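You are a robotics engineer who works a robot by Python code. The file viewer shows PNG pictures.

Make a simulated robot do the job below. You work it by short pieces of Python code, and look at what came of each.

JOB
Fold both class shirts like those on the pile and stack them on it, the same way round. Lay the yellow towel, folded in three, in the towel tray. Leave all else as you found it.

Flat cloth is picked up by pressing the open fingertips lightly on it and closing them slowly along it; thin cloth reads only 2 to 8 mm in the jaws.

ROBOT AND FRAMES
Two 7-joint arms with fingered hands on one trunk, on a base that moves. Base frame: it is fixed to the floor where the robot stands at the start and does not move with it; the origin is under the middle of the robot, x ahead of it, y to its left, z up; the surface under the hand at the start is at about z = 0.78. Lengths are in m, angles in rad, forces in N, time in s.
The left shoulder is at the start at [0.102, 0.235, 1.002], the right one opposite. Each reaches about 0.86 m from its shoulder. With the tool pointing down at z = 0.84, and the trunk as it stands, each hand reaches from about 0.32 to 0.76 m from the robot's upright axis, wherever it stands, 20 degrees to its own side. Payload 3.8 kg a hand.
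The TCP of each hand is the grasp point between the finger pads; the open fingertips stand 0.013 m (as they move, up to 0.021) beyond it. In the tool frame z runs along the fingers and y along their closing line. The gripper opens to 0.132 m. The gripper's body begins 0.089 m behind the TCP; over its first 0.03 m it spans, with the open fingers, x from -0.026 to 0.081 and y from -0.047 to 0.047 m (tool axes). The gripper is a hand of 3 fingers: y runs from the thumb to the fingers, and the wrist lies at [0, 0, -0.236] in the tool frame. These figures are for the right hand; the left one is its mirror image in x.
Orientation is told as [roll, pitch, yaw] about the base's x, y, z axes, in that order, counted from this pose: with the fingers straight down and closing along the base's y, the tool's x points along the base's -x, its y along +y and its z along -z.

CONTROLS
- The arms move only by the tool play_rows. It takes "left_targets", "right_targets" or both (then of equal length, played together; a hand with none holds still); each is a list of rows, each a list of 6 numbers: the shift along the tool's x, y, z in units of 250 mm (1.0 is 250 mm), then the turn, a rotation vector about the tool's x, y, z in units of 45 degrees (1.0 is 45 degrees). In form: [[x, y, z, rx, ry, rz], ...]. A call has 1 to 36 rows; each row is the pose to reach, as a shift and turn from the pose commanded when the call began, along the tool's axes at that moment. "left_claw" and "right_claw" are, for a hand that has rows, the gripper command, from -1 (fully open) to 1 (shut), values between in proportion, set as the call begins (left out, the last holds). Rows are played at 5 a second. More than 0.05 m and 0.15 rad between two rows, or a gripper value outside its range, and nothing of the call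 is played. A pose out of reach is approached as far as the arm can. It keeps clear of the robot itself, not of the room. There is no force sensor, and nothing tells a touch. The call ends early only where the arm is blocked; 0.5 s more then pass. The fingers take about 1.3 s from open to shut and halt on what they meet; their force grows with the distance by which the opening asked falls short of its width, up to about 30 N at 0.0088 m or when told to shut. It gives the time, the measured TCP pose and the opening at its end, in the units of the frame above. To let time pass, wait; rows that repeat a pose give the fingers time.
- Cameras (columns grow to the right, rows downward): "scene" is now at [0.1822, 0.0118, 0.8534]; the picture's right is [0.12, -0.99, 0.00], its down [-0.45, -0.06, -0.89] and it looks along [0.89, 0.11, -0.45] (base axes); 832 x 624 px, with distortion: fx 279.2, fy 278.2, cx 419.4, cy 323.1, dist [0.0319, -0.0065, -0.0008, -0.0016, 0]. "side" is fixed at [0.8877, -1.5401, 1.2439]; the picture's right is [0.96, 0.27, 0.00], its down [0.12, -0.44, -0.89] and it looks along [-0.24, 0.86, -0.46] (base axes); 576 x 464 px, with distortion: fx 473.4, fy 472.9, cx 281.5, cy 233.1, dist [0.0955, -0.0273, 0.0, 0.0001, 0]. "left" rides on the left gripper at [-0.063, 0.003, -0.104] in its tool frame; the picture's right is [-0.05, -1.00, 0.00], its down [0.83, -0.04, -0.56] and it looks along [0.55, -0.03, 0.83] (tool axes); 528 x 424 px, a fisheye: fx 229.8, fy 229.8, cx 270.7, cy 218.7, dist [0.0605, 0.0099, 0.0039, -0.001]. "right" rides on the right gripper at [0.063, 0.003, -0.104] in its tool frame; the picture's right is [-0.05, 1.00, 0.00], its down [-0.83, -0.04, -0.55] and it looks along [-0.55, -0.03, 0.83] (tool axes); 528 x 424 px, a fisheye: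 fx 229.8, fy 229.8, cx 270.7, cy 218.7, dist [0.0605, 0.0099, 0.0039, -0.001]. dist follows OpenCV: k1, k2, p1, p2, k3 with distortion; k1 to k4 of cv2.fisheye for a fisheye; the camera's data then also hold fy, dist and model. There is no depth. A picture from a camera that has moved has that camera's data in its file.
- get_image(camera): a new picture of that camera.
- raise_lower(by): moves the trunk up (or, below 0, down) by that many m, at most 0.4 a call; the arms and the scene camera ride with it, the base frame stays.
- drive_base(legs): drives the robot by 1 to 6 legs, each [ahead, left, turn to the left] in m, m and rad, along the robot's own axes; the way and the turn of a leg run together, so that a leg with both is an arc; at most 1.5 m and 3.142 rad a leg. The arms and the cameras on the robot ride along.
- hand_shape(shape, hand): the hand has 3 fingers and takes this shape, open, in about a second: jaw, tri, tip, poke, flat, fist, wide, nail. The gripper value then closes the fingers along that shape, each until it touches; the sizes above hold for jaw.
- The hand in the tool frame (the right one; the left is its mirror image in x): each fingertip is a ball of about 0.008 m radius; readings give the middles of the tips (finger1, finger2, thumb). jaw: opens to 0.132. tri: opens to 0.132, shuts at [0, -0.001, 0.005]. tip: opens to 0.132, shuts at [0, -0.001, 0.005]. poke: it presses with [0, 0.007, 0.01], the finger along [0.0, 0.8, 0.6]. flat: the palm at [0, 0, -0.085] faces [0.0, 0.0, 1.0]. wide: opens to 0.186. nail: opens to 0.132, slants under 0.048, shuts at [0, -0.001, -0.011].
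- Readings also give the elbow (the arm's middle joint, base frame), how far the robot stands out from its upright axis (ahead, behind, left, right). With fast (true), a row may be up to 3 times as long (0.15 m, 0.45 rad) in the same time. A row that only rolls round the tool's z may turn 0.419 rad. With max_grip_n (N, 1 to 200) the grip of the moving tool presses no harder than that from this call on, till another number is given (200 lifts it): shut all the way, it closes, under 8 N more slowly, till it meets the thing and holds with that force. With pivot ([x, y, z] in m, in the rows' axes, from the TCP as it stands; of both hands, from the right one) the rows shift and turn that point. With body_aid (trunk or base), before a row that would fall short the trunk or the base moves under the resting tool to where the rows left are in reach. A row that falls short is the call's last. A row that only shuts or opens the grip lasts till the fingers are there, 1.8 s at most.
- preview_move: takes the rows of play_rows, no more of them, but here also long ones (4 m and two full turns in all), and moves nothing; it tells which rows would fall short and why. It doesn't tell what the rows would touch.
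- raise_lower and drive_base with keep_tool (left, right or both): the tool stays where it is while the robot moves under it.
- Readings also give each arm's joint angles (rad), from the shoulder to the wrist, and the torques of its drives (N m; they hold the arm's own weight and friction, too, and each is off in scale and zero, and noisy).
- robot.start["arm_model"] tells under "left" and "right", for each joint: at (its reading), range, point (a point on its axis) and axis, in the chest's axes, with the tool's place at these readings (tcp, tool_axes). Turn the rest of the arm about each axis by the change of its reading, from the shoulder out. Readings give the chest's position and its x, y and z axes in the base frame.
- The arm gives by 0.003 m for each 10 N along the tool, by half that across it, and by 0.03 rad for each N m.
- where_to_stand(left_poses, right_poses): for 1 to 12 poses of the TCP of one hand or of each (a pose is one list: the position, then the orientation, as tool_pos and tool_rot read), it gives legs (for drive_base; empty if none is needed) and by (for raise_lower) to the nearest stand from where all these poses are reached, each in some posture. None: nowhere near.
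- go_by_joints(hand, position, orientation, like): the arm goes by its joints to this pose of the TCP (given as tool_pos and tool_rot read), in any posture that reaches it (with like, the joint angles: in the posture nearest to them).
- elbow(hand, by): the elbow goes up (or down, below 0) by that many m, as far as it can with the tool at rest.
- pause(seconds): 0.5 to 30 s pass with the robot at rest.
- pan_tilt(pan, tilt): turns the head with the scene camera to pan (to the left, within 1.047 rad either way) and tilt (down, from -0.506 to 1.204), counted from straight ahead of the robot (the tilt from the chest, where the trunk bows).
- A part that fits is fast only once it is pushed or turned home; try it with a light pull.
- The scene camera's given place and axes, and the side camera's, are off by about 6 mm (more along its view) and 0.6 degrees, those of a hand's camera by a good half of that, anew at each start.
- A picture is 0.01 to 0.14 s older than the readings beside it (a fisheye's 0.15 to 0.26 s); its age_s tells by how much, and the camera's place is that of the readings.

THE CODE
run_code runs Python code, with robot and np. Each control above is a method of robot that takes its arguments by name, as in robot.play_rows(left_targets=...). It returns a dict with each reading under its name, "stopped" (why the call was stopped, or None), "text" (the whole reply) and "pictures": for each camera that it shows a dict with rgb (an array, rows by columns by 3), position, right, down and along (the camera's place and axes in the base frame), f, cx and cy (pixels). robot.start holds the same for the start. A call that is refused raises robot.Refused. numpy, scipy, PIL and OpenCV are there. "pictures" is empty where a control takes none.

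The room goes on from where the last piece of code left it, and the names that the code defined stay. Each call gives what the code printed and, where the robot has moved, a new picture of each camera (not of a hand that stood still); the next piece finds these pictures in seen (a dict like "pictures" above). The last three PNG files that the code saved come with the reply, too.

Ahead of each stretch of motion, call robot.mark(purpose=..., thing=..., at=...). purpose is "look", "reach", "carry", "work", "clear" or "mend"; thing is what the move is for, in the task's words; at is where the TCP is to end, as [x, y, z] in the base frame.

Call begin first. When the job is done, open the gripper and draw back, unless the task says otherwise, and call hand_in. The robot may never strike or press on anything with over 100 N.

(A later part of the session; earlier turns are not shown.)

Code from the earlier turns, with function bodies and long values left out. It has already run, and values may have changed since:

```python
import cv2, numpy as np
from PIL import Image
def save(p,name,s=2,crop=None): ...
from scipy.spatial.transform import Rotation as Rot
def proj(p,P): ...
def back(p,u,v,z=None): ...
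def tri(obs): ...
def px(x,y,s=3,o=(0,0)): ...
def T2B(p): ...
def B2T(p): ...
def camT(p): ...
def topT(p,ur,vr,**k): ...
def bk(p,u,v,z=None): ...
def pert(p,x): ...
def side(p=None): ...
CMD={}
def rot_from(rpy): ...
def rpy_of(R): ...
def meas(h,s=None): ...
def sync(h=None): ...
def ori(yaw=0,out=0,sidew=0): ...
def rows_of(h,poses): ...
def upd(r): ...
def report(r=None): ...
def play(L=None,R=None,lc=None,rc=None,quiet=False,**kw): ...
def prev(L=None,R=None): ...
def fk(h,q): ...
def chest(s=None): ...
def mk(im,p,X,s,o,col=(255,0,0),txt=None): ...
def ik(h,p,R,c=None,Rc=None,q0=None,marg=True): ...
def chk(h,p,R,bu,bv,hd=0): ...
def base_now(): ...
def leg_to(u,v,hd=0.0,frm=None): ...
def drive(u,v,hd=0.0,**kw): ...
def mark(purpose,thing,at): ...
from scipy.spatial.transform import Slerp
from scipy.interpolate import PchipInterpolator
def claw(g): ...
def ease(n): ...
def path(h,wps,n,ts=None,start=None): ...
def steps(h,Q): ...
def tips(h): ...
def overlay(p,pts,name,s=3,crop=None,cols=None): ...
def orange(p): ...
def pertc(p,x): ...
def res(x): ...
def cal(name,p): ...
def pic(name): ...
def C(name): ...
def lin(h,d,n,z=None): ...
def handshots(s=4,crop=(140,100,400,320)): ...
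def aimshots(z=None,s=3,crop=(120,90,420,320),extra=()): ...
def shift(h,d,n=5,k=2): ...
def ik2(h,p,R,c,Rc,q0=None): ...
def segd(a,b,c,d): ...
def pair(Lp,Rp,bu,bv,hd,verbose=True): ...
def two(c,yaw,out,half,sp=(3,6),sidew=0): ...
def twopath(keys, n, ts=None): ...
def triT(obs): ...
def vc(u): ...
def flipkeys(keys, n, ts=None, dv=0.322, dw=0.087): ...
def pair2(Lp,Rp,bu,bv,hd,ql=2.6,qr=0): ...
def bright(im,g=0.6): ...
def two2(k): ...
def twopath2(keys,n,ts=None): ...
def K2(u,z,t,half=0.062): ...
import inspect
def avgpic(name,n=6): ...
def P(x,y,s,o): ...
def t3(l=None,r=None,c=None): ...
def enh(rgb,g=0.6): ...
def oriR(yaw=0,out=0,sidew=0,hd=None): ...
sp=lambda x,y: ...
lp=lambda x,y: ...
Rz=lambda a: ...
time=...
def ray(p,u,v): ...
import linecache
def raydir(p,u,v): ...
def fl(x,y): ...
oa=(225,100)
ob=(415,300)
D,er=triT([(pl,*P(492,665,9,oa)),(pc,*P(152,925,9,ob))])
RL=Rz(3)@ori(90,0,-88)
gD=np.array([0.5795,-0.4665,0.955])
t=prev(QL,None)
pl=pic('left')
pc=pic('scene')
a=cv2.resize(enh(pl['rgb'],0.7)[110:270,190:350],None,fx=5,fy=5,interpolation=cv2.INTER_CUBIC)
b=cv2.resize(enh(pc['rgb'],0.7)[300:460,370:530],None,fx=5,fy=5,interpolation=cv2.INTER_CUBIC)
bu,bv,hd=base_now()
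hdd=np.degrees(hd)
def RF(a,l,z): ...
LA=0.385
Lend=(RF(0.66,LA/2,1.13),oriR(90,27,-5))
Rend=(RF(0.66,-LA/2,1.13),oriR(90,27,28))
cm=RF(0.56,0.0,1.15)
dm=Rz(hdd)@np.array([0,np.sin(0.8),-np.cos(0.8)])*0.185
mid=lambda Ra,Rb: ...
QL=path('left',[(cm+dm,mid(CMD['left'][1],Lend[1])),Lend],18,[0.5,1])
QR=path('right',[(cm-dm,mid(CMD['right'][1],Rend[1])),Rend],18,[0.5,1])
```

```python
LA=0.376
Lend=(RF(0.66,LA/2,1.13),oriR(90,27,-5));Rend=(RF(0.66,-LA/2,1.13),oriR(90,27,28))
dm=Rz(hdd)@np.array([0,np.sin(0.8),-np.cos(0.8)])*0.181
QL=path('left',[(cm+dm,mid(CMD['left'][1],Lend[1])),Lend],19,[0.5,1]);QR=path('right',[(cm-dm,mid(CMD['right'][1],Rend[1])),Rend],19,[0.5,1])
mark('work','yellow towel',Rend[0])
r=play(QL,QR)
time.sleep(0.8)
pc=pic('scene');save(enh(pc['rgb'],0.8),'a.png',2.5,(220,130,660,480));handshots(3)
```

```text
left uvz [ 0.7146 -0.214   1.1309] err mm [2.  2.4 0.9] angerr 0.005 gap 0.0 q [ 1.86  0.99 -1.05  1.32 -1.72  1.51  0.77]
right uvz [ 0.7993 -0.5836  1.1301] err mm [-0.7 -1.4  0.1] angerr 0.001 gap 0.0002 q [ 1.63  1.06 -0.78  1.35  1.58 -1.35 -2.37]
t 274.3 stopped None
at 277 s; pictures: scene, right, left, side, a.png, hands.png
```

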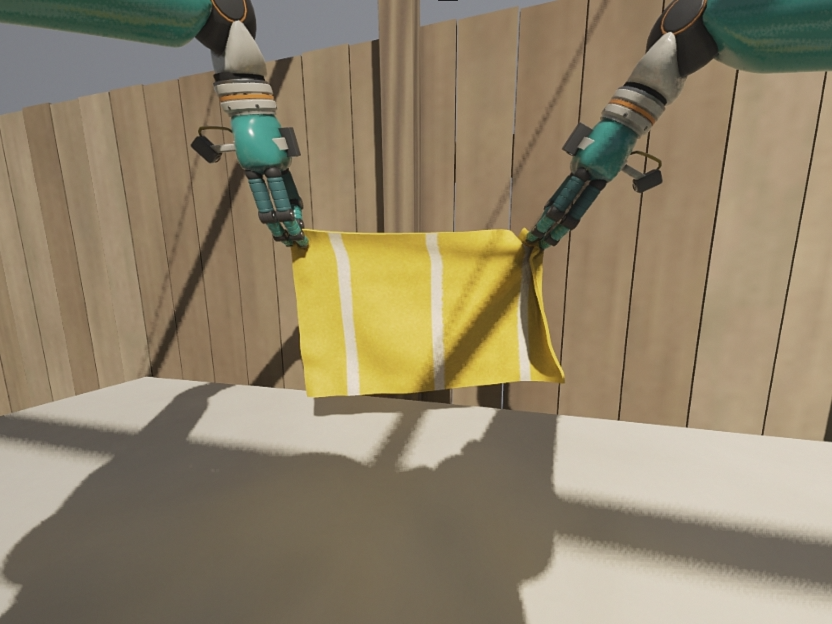

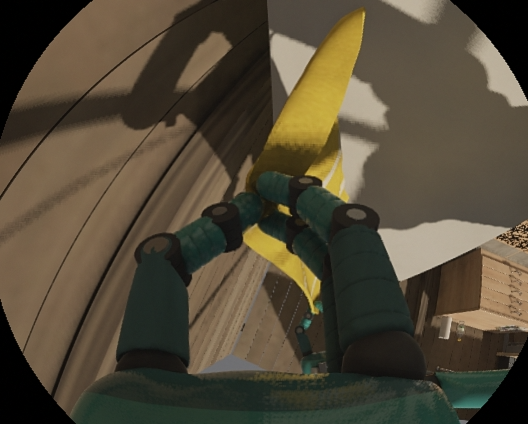

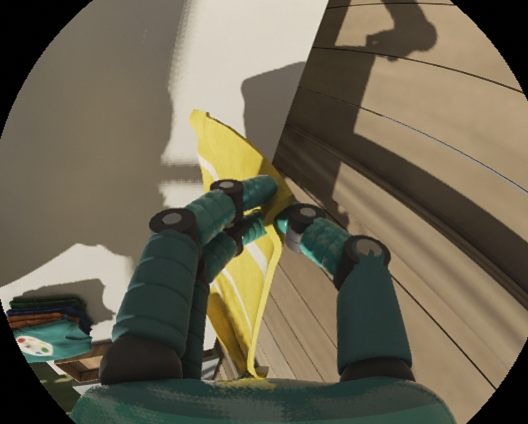

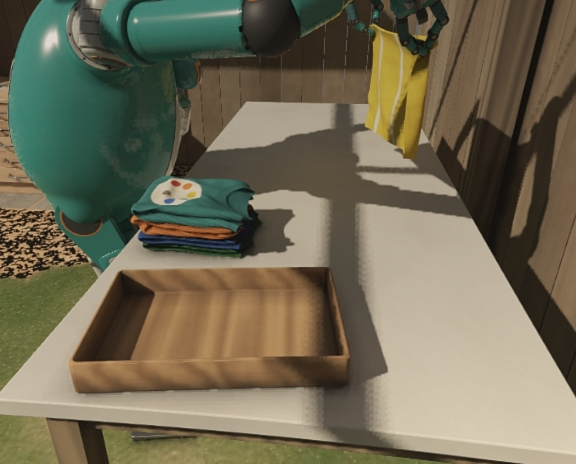

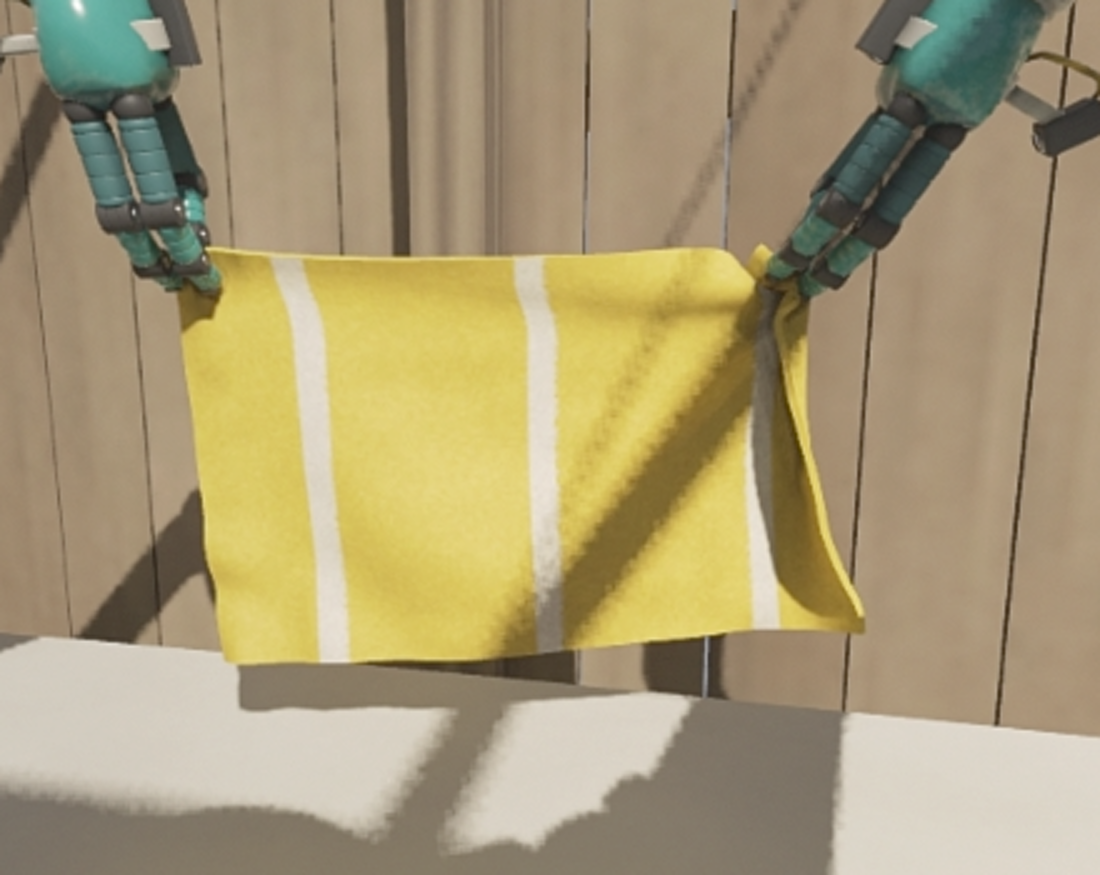

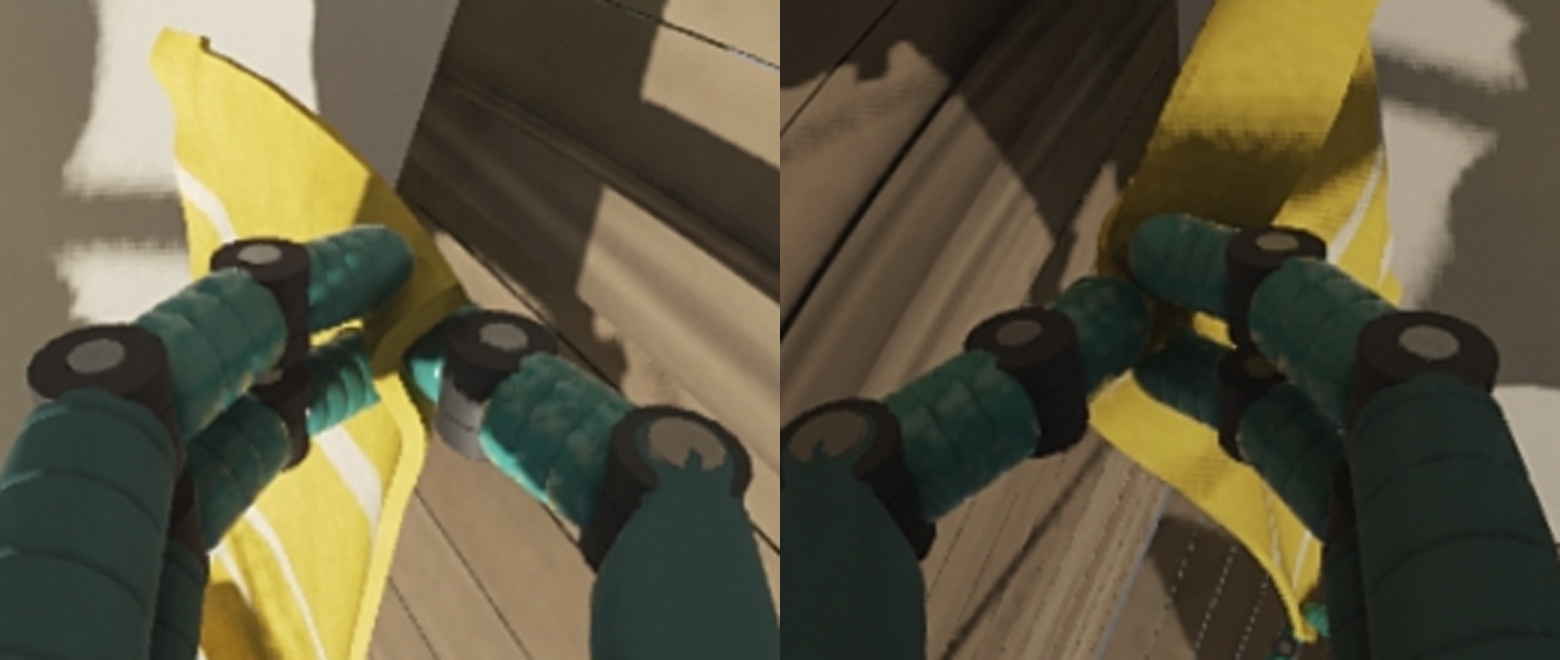

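```python
ps=pic('side');pc=pic('scene');pl=pic('left');pr=pic('right')
print('B',triT([(pc,565,382),(pr,363,10)]))
print('C',triT([(pc,309.5,395),(ps,367,126)]))
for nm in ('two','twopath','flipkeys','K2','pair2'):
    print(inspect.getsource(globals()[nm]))
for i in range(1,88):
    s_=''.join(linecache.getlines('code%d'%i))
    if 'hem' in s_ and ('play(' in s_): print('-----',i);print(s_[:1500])
```

```text
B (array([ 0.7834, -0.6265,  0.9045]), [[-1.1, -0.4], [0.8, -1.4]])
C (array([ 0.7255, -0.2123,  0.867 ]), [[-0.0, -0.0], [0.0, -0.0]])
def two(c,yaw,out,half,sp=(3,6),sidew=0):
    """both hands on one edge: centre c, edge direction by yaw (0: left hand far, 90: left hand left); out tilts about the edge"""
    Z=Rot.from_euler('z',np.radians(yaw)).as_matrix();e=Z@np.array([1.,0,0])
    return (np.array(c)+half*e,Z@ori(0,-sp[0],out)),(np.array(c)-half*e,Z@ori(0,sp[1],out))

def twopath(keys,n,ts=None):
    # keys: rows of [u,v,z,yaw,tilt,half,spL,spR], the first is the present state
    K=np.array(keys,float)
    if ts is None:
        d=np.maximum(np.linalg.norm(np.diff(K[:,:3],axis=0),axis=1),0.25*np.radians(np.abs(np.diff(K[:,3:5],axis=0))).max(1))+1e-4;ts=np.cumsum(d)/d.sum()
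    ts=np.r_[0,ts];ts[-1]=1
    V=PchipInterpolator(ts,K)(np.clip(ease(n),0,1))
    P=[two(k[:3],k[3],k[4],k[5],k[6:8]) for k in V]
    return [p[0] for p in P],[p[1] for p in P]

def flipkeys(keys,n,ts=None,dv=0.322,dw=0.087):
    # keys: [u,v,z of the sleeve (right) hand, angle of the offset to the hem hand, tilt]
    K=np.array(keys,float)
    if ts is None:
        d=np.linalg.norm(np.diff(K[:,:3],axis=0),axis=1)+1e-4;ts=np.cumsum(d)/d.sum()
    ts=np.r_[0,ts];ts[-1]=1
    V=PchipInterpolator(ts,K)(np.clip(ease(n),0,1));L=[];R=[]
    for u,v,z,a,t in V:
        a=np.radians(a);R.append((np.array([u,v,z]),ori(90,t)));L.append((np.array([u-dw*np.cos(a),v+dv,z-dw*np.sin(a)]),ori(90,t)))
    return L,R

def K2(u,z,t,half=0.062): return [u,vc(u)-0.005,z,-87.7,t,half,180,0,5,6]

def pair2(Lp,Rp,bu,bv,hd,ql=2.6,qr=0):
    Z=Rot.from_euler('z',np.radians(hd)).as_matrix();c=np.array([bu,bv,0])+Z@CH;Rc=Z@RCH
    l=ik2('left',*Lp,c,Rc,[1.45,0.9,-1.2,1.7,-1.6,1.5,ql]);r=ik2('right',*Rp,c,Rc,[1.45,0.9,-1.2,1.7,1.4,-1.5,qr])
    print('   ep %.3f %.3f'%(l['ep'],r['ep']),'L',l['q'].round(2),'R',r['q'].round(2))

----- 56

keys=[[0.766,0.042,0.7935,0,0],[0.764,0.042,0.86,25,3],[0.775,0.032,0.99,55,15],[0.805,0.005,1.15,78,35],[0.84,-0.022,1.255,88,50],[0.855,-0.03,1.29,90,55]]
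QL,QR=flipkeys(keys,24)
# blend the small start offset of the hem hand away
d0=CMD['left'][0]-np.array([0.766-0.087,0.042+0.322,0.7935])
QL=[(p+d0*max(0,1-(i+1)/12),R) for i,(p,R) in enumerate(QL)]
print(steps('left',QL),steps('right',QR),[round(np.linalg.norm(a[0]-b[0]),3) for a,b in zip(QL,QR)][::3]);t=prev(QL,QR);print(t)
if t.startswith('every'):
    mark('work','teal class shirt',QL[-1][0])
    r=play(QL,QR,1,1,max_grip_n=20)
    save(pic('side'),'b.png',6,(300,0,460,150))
at 278 s; pictures: none, as the robot has not moved
```

```python
def foldposes(c,a,half=0.09,L=0.43):
    l=Rz(a)@np.array([0,1.,0]);c=np.array(c,float);out=[]
    for s,z,t in ((-L/2+0.015,0.795,0),(-L/6,0.92,-5),(L/6-0.02,0.805,-18),(L/2-0.015,0.795,0),(L/6,0.92,5),(-L/6+0.02,0.81,18)):
        p=c+s*l;p[2]=z;out.append((s,two(p,a,t,half,(2,2))))
    return out
for c,a,B in (((0.53,-0.36,0),10,(0.08,-0.34,-10)),((0.53,-0.36,0),15,(0.06,-0.36,-10)),((0.53,-0.36,0),20,(0.05,-0.38,-5)),((0.53,-0.36,0),20,(0.06,-0.34,-12))):
    print(c,a,B)
    for s,(Lp,Rp) in foldposes(c,a): pair(Lp,Rp,*B)
```

```text
(0.53, -0.36, 0) 10 (0.08, -0.34, -10)
   ep 0.032 0.000 marg L j4 0.15 R j4 0.57 arms 0.154 head 0.162
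   ep 0.000 0.000 marg L j6 0.47 R j6 0.43 arms 0.187 head 0.220
   ep 0.000 0.000 marg L j4 0.85 R j6 0.41 arms 0.184 head 0.174
   ep 0.000 0.000 marg L j6 0.69 R j2 0.30 arms 0.178 head 0.158
   ep 0.000 0.000 marg L j6 0.37 R j6 0.55 arms 0.187 head 0.195
   ep 0.000 0.000 marg L j6 0.38 R j4 0.55 arms 0.176 head 0.226
(0.53, -0.36, 0) 15 (0.06, -0.36, -10)
   ep 0.038 0.000 marg L j4 0.16 R j6 0.62 arms 0.156 head 0.178
   ep 0.000 0.000 marg L j6 0.46 R j6 0.42 arms 0.187 head 0.242
   ep 0.000 0.000 marg L j4 0.86 R j6 0.47 arms 0.186 head 0.181
   ep 0.000 0.000 marg L j6 0.72 R j2 0.28 arms 0.181 head 0.159
   ep 0.000 0.000 marg L j6 0.41 R j6 0.57 arms 0.187 head 0.214
   ep 0.000 0.000 marg L j6 0.35 R j4 0.69 arms 0.173 head 0.229
(0.53, -0.36, 0) 20 (0.05, -0.38, -5)
   ep 0.058 0.000 marg L j4 0.16 R j6 0.63 arms 0.157 head 0.174
   ep 0.000 0.000 marg L j6 0.46 R j6 0.41 arms 0.185 head 0.258
   ep 0.000 0.000 marg L j6 0.92 R j6 0.46 arms 0.186 head 0.189
   ep 0.000 0.000 marg L j6 0.69 R j2 0.35 arms 0.182 head 0.167
   ep 0.000 0.000 marg L j6 0.36 R j6 0.57 arms 0.187 head 0.219
   ep 0.004 0.000 marg L j4 0.16 R j4 0.71 arms 0.150 head 0.188
(0.53, -0.36, 0) 20 (0.06, -0.34, -12)
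   ep 0.045 0.000 marg L j4 0.16 R j6 0.63 arms 0.165 head 0.185
   ep 0.000 0.000 marg L j6 0.47 R j6 0.43 arms 0.187 head 0.256
   ep 0.000 0.000 marg L j4 0.78 R j6 0.45 arms 0.187 head 0.176
   ep 0.000 0.000 marg L j4 0.63 R j2 0.35 arms 0.187 head 0.156
   ep 0.000 0.000 marg L j6 0.44 R j6 0.57 arms 0.187 head 0.207
   ep 0.000 0.000 marg L j6 0.34 R j4 0.76 arms 0.179 head 0.230
at 278 s; pictures: none, as the robot has not moved
```

```python
for c,a,B in (((0.50,-0.36,0),10,(0.10,-0.36,-12)),((0.49,-0.36,0),10,(0.10,-0.37,-8)),((0.48,-0.36,0),8,(0.10,-0.36,-5)),((0.50,-0.36,0),10,(0.11,-0.38,-5))):
    print(c,a,B)
    for s,(Lp,Rp) in foldposes(c,a,0.085): pair(Lp,Rp,*B)
print('lay')
for B in ((-0.04,-0.42,10),(-0.06,-0.42,10)):
    print(B)
    for x,z,t in ((-0.145,1.06,5),(-0.13,1.02,3),(0.0,0.93,0),(0.125,0.80,-5)):
        cc=np.array([0.49,-0.36,0])+Rz(10)@np.array([x,0,z])
        pair((cc+Rz(10)@np.array([0,0.188,0]),Rz(10)@ori(90,t,-5)),(cc-Rz(10)@np.array([0,0.188,0]),Rz(10)@ori(90,t,20)),*B)
```

```text
(0.5, -0.36, 0) 10 (0.1, -0.36, -12)
   ep 0.000 0.000 marg L j2 0.55 R j4 0.43 arms 0.176 head 0.212
   ep 0.000 0.000 marg L j6 0.49 R j4 0.41 arms 0.177 head 0.171
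   ep 0.000 0.000 marg L j4 0.57 R j6 0.41 arms 0.177 head 0.146
   ep 0.000 0.000 marg L j4 0.49 R j2 0.20 arms 0.177 head 0.134
   ep 0.000 0.000 marg L j6 0.47 R j6 0.58 arms 0.177 head 0.164
   ep 0.000 0.000 marg L j6 0.37 R j4 0.44 arms 0.177 head 0.202
(0.49, -0.36, 0) 10 (0.1, -0.37, -8)
   ep 0.000 0.000 marg L j2 0.48 R j4 0.34 arms 0.175 head 0.200
   ep 0.000 0.000 marg L j6 0.48 R j4 0.33 arms 0.177 head 0.159
   ep 0.000 0.000 marg L j4 0.59 R j6 0.41 arms 0.177 head 0.144
   ep 0.000 0.000 marg L j4 0.51 R j2 0.23 arms 0.175 head 0.136
   ep 0.000 0.000 marg L j6 0.44 R j4 0.54 arms 0.177 head 0.153
   ep 0.000 0.000 marg L j6 0.39 R j4 0.35 arms 0.177 head 0.193
(0.48, -0.36, 0) 8 (0.1, -0.36, -5)
   ep 0.000 0.000 marg L j2 0.35 R j4 0.23 arms 0.171 head 0.174
   ep 0.000 0.000 marg L j6 0.51 R j4 0.24 arms 0.177 head 0.152
   ep 0.000 0.000 marg L j4 0.63 R j6 0.41 arms 0.177 head 0.140
   ep 0.000 0.000 marg L j4 0.54 R j2 0.29 arms 0.174 head 0.139
   ep 0.000 0.000 marg L j6 0.35 R j4 0.46 arms 0.177 head 0.138
   ep 0.000 0.000 marg L j6 0.43 R j4 0.25 arms 0.177 head 0.189
(0.5, -0.36, 0) 10 (0.11, -0.38, -5)
   ep 0.000 0.000 marg L j2 0.43 R j4 0.30 arms 0.172 head 0.189
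   ep 0.000 0.000 marg L j6 0.50 R j4 0.31 arms 0.177 head 0.158
   ep 0.000 0.000 marg L j4 0.63 R j6 0.41 arms 0.177 head 0.147
   ep 0.000 0.000 marg L j4 0.55 R j2 0.24 arms 0.172 head 0.140
   ep 0.000 0.000 marg L j6 0.43 R j4 0.53 arms 0.177 head 0.153
   ep 0.000 0.000 marg L j6 0.42 R j4 0.32 arms 0.177 head 0.191
lay
(-0.04, -0.42, 10)
   ep 0.000 0.000 marg L j4 0.34 R j4 0.35 arms 0.416 head 0.282
   ep 0.000 0.000 marg L j4 0.38 R j4 0.38 arms 0.417 head 0.282
   ep 0.000 0.000 marg L j6 0.55 R j7 0.45 arms 0.417 head 0.281
   ep 0.014 0.027 marg L j4 0.16 R j7 0.01 arms 0.412 head 0.240
(-0.06, -0.42, 10)
   ep 0.000 0.000 marg L j4 0.41 R j4 0.41 arms 0.417 head 0.282
   ep 0.000 0.000 marg L j4 0.45 R j4 0.45 arms 0.417 head 0.282
   ep 0.000 0.000 marg L j6 0.54 R j7 0.40 arms 0.417 head 0.281
   ep 0.032 0.044 marg L j4 0.16 R j7 0.01 arms 0.411 head 0.240
at 278 s; pictures: none, as the robot has not moved
```

```python
TC=np.array([0.50,-0.36,0]);TA=10
def TF(x,y,z): return TC+Rz(TA)@np.array([x,y,z])
mark('work','yellow towel',TF(-0.165,-0.175,1.03))
r=drive(-0.032,-0.44,np.radians(10))
def laypose(x,z,f,t,sw):
    # f: 0 hanging, 1 lying; the right pinch sits 0.035 deeper in the cloth
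    return (TF(x,0.20,z),Rz(TA)@ori(90,t,-5)),(TF(x-0.035*f,-0.174,z-0.035*(1-f)),Rz(TA)@ori(90,t,sw))
K=np.array([[-0.165,1.068,0,8,26],[-0.158,1.036,0,8,26],[-0.10,1.0,0.1,8,25],[-0.02,0.945,0.35,9,23],[0.06,0.875,0.7,10,20],[0.105,0.826,0.93,11,17],[0.118,0.807,1,12,15]])
Lp,Rp=laypose(*K[0])
QL=path('left',[Lp],14);QR=path('right',[Rp],14)
ts_=np.r_[0,np.cumsum(np.linalg.norm(np.diff(K[:,:2],axis=0),axis=1))];ts_/=ts_[-1]
V=PchipInterpolator(ts_,K)(np.clip(ease(18),0,1));PP=[laypose(*k) for k in V];QL2=[p[0] for p in PP];QR2=[p[1] for p in PP]
t=prev(QL+QL2,QR+QR2);print(steps('left',QL+QL2),t[:400])
if t.startswith('every'):
    r=play(QL,QR)
    r=upd(robot.pan_tilt(pan=0.0,tilt=0.6))
    ps=pic('side');save(enh(ps['rgb'],0.8),'a.png',5,(170,20,370,200))
```

```text
base [-0.0276 -0.4404  0.1806] stopped None
(np.float64(0.0289), 0.031) every row is in reach
left fingertips at the last pose, as now bent (base frame): [[0.593, -0.037, 0.8], [0.599, -0.06, 0.8], [0.607, -0.044, 0.803]]
right fingertips at the last pose, as now bent (base frame): [[0.688, -0.423, 0.796], [0.682, -0.401, 0.804], [0.697, -0.41, 0.805]]
left uvz [ 0.3039 -0.1904  1.069 ] err mm [1.2 1.3 1. ] angerr 0.007 gap 0.0 q [ 1.71  1.38 -0.91  2.26 -1.28  1.64  1.33]
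right uvz [ 0.3672 -0.562   1.0322] err mm [-0.5 -2.  -0.8] angerr 0.004 gap 0.0002 q [ 1.19  1.6  -0.61  2.32  1.93 -1.22 -2.05]
t 283.9 stopped None
at 286 s; pictures: scene, right, left, side, a.png
```

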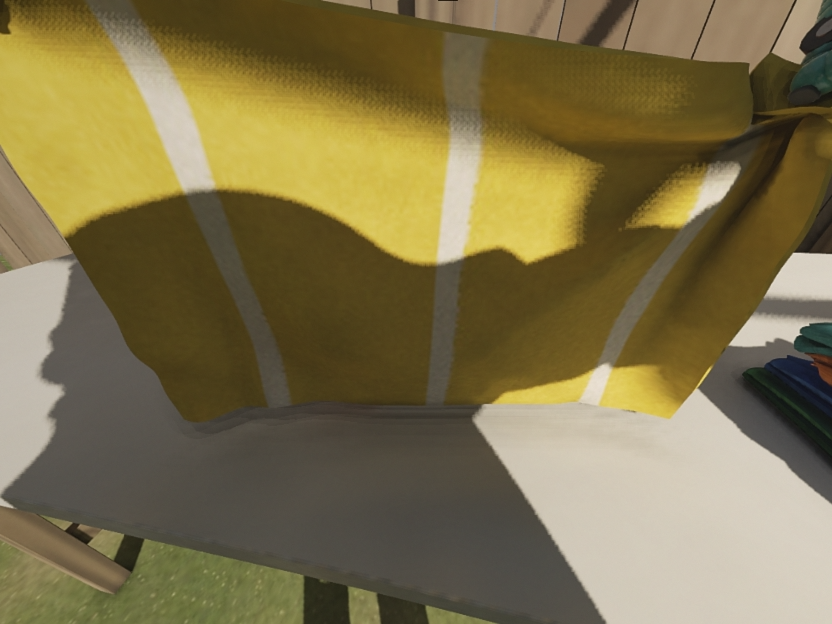

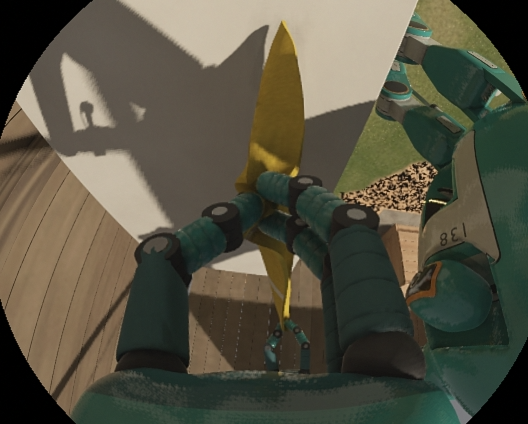

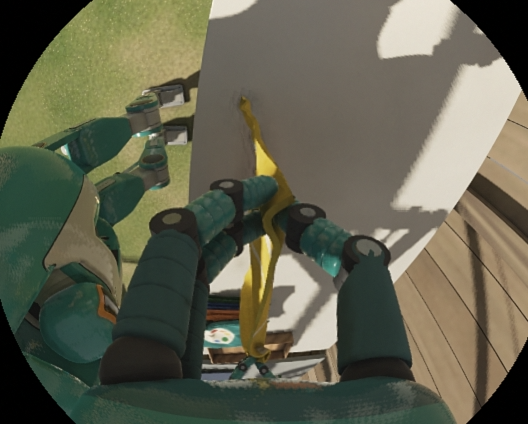

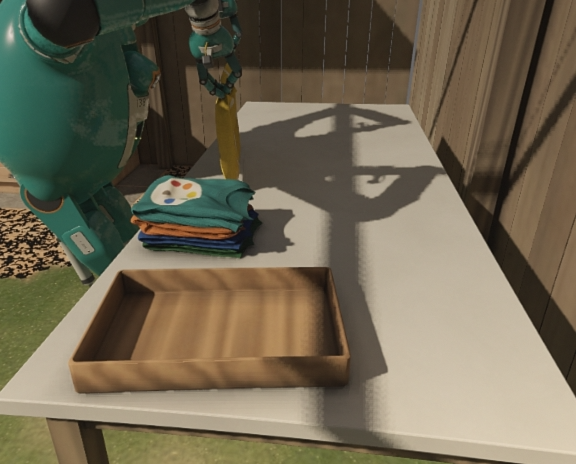

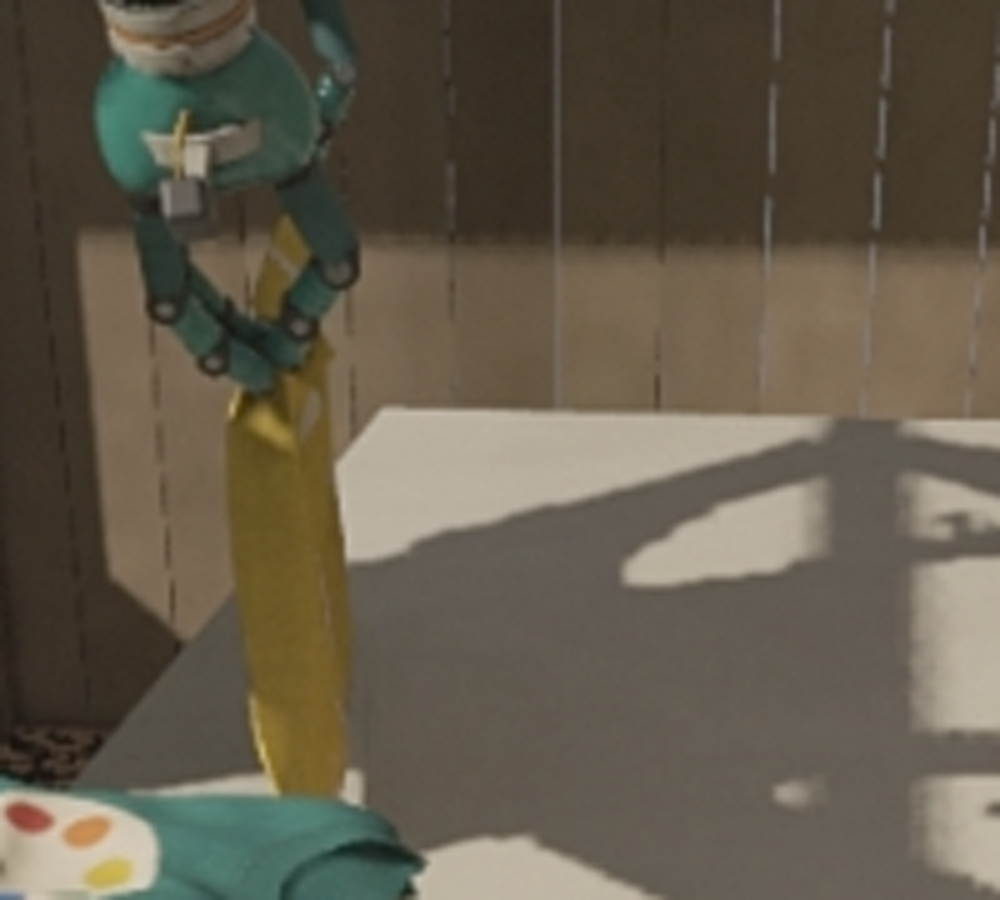

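```python
K[1,:2]=[-0.147,1.038];K[2,:2]=[-0.095,1.0]
ts_=np.r_[0,np.cumsum(np.linalg.norm(np.diff(K[:,:2],axis=0),axis=1))];ts_/=ts_[-1]
V=PchipInterpolator(ts_,K)(np.clip(ease(18),0,1));PP=[laypose(*k) for k in V];QL2=[p[0] for p in PP];QR2=[p[1] for p in PP]
mark('work','yellow towel',QR2[-1][0])
r=play(QL2,QR2)
pc=pic('scene');topT(pc,(0.25,0.75),(-0.68,-0.05),res=0.0006,z=0.782,grid=0.05,name='a.png');handshots(3,(110,60,420,330))
ps=pic('side');save(enh(ps['rgb'],0.8),'b.png',6,(200,100,370,215))
```

```text
left uvz [ 0.5828 -0.1404  0.8056] err mm [ 1.3  2.1 -1.4] angerr 0.004 gap 0.0 q [ 1.46  0.72 -1.2   1.02 -1.77  1.19  0.61]
right uvz [ 0.6133 -0.518   0.8087] err mm [ 1.4 -1.1  1.7] angerr 0.004 gap 0.0002 q [ 1.28  0.86 -1.01  1.27  1.38 -1.16 -2.49]
t 289.7 stopped None
at 290 s; pictures: scene, right, left, side, a.png, hands.png, b.png
```

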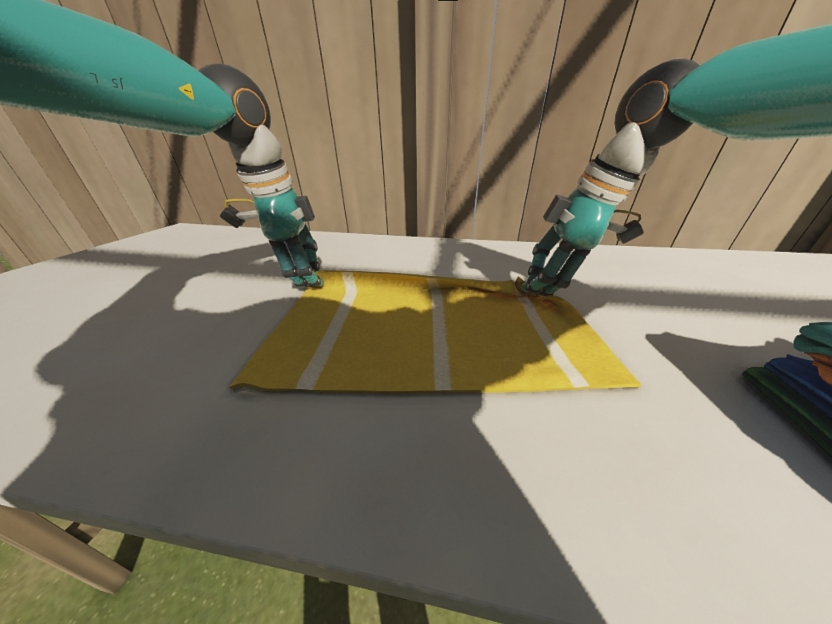

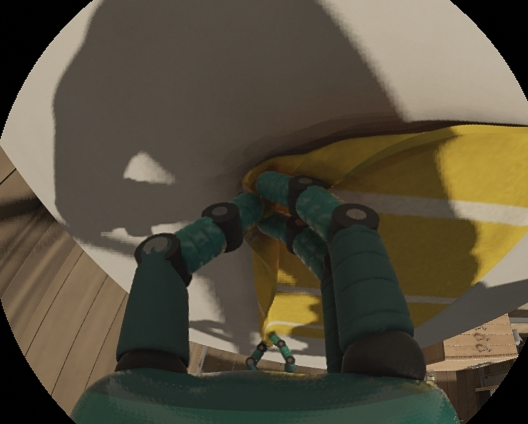

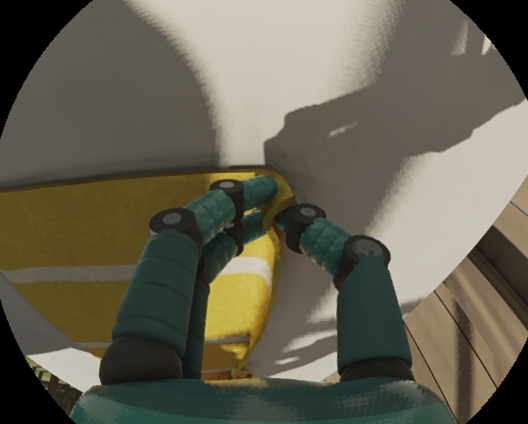

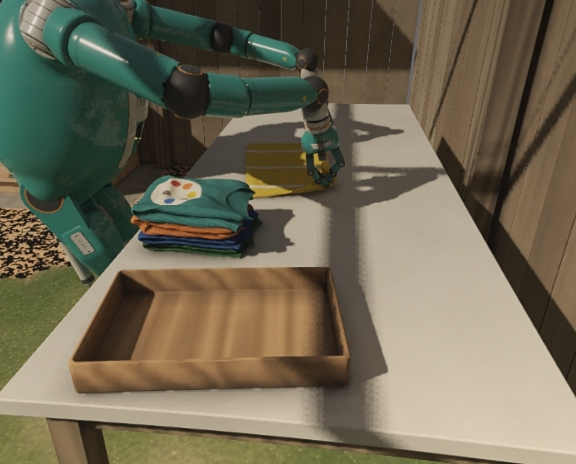

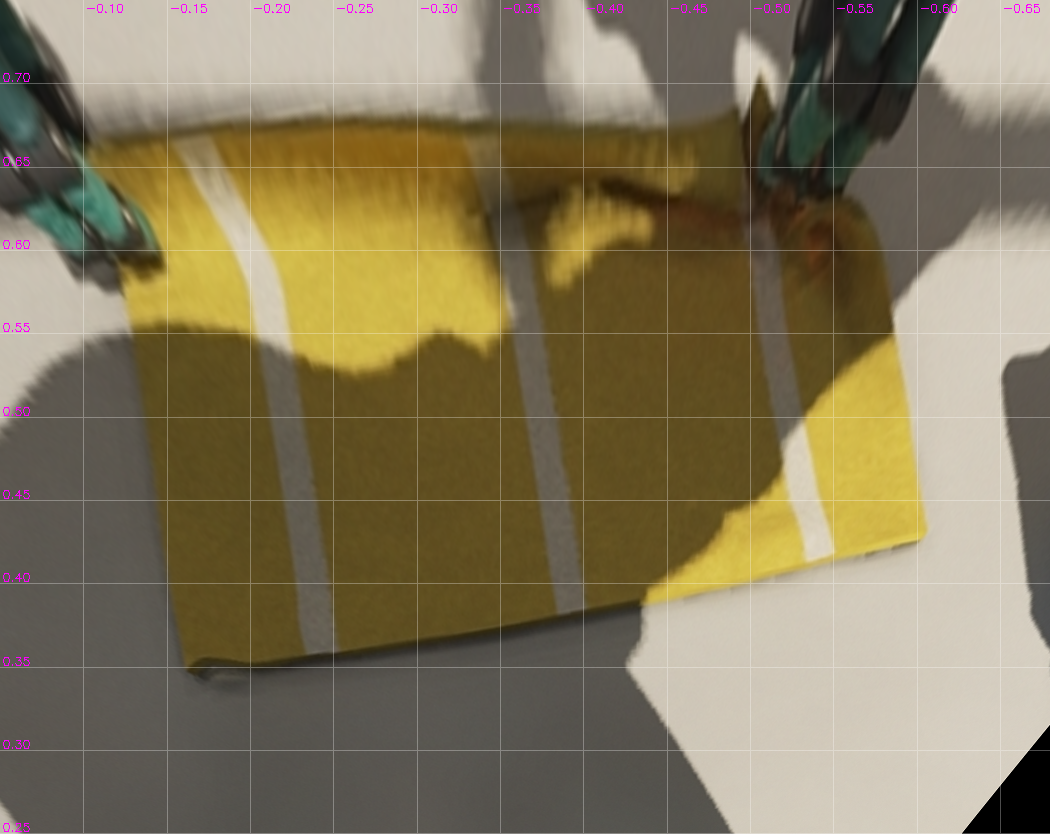

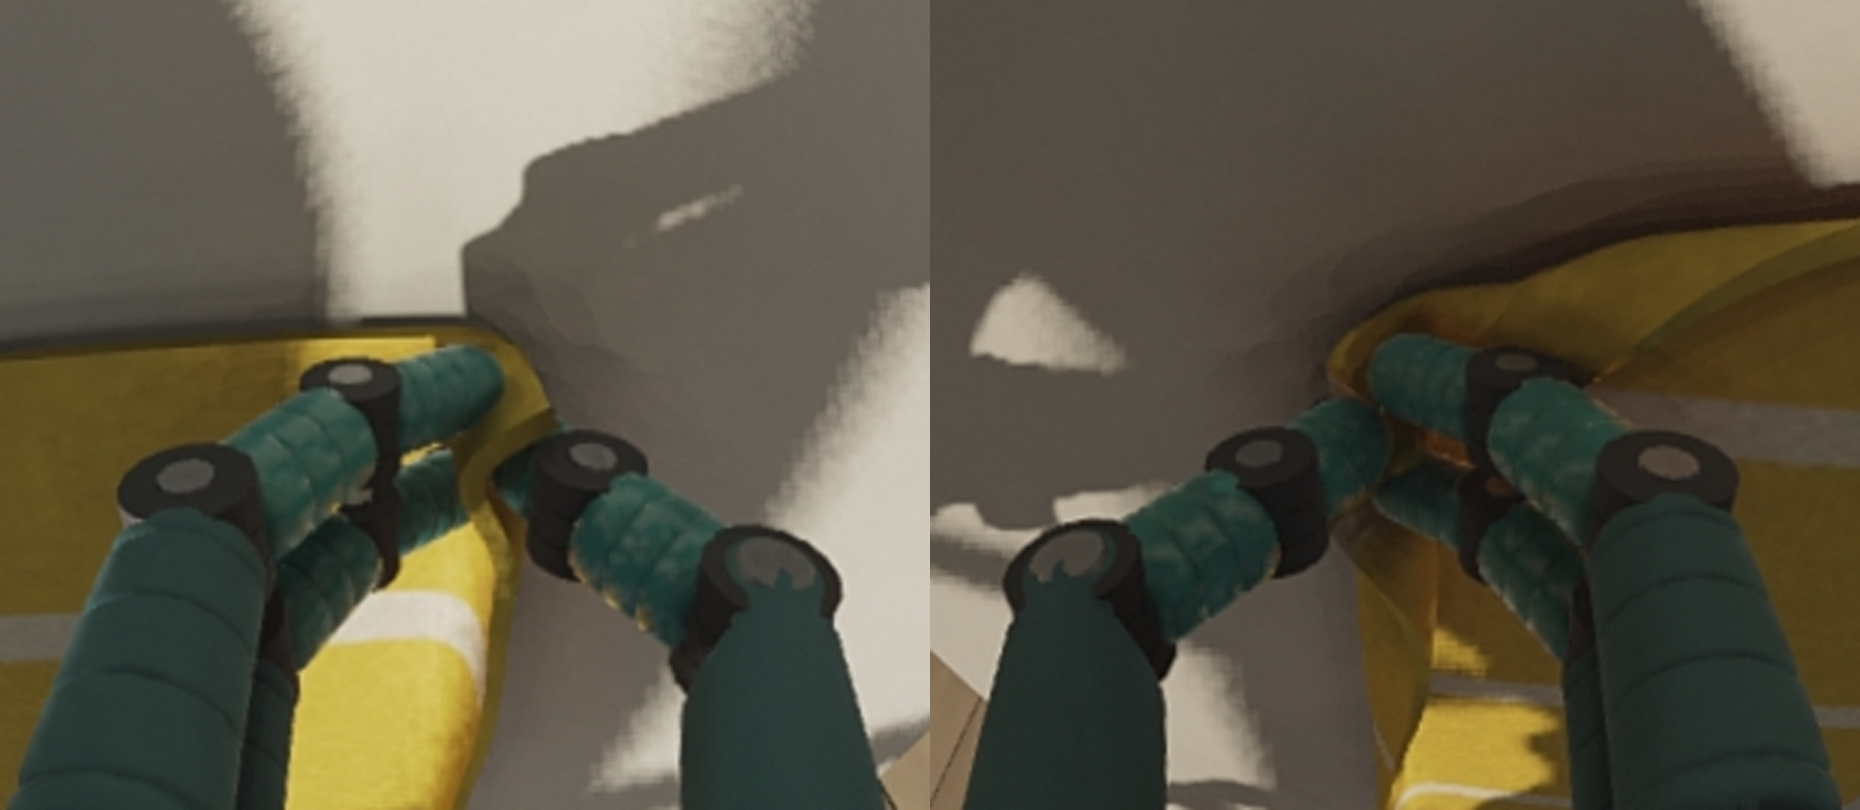

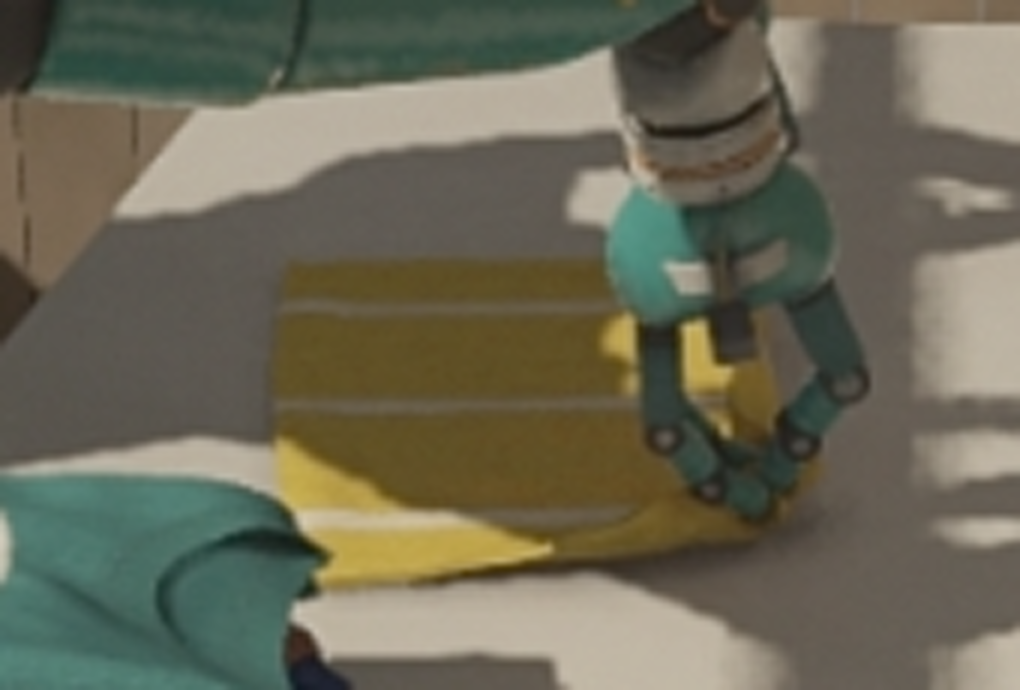

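```python
TC=np.array([0.525,-0.358,0]);TA=10
Bn=(0.11,-0.385,-12)
def rel(pose,Bnew,Bold):
    p,R=pose;Zn=Rz(Bnew[2]);Zo=Rz(Bold[2])
    return np.array([Bold[0],Bold[1],0])+Zo@Zn.T@(p-np.array([Bnew[0],Bnew[1],0])),Zo@Zn.T@R
for s,(Lp,Rp) in foldposes(TC,TA,0.085,0.45): pair(Lp,Rp,*Bn)
b=base_now();Bo=(b[0],b[1],np.degrees(b[2]))
HL,HR=two(TF(0,-0.19,0.875),TA,0,0.085,(2,2))
HL0,HR0=rel(HL,Bn,Bo),rel(HR,Bn,Bo);print(HL0[0],HR0[0])
pl_,Rl_=CMD['left'];pr_,Rr_=CMD['right'];Z=Rz(TA)
QL=path('left',[(pl_+Z@[0.006,0.003,0.002],Rl_),(pl_+Z@[0.02,0.012,0.016],Rl_),(pl_+Z@[0.015,0.0,0.07],Z@ori(80,10,-5)),HL0],20,[0.1,0.22,0.38,1])
QR=path('right',[(pr_+Z@[0.009,-0.008,0.0],Rr_),(pr_+Z@[0.036,-0.03,0.008],Rr_),(pr_+Z@[0.03,-0.035,0.065],Z@ori(80,10,10)),HR0],20,[0.1,0.22,0.38,1])
t=prev(QL,QR);print(steps('left',QL),steps('right',QR),t[:200])
```

```text
ep 0.000 0.000 marg L j2 0.58 R j4 0.50 arms 0.174 head 0.218
   ep 0.000 0.000 marg L j6 0.49 R j6 0.46 arms 0.177 head 0.182
   ep 0.000 0.000 marg L j4 0.61 R j2 0.34 arms 0.177 head 0.153
   ep 0.000 0.000 marg L j4 0.54 R j2 0.07 arms 0.169 head 0.114
   ep 0.000 0.000 marg L j6 0.46 R j6 0.57 arms 0.177 head 0.192
   ep 0.000 0.000 marg L j6 0.37 R j4 0.52 arms 0.177 head 0.206
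[ 0.51500826 -0.37603279  0.875     ] [ 0.37102273 -0.46641069  0.875     ]
(np.float64(0.0275), 0.111) (np.float64(0.0335), 0.108) every row is in reach
left fingertips at the last pose, as now bent (base frame): [[0.577, -0.278, 0.869], [0.558, -0.292, 0.868], [0.576, -0.294, 0.869]]
right fingertips at the last pose, as now ben
at 290 s; pictures: scene, side
```

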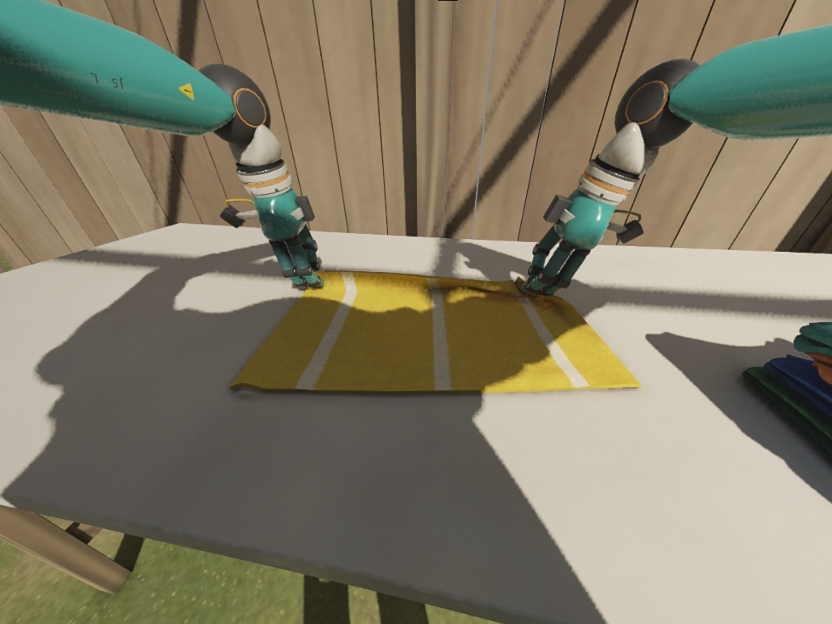

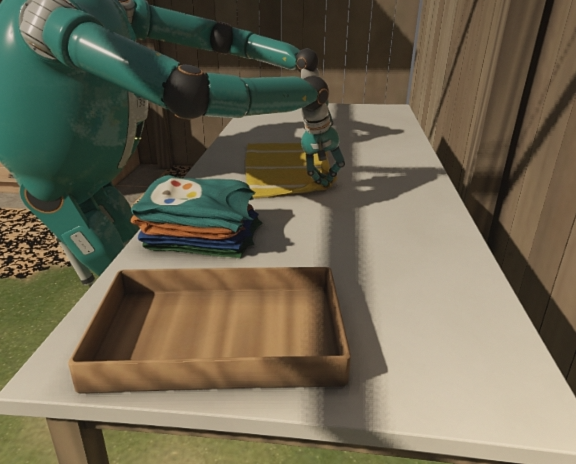

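```python
QL=path('left',[(pl_+Z@[0.006,0.003,0.002],Rl_),(pl_+Z@[0.02,0.012,0.016],Rl_),(pl_+Z@[0.015,0.0,0.07],Z@ori(80,10,-5))],9,[0.25,0.6,1])
QR=path('right',[(pr_+Z@[0.009,-0.008,0.0],Rr_),(pr_+Z@[0.036,-0.03,0.008],Rr_),(pr_+Z@[0.03,-0.035,0.065],Z@ori(80,10,10))],9,[0.25,0.6,1])
mark('clear','yellow towel',QR[-1][0])
r=play(QL,QR,claw(0.034),claw(0.034))
pc=pic('scene');topT(pc,(0.28,0.76),(-0.68,-0.05),res=0.0006,z=0.782,grid=0.05,name='a.png');handshots(3,(110,60,420,330))
```

```text
left uvz [ 0.5994 -0.1394  0.8752] err mm [ 3.1  0.6 -1.8] angerr 0.003 gap 0.0353 q [ 1.58  0.72 -1.17  0.93 -1.7   1.33  0.37]
right uvz [ 0.6488 -0.55    0.8719] err mm [ 1.2 -3.8 -0.1] angerr 0.004 gap 0.0336 q [ 1.42  0.85 -0.98  1.1   1.42 -1.35 -2.44]
t 292.5 stopped None
at 292 s; pictures: scene, right, left, side, a.png, hands.png
```

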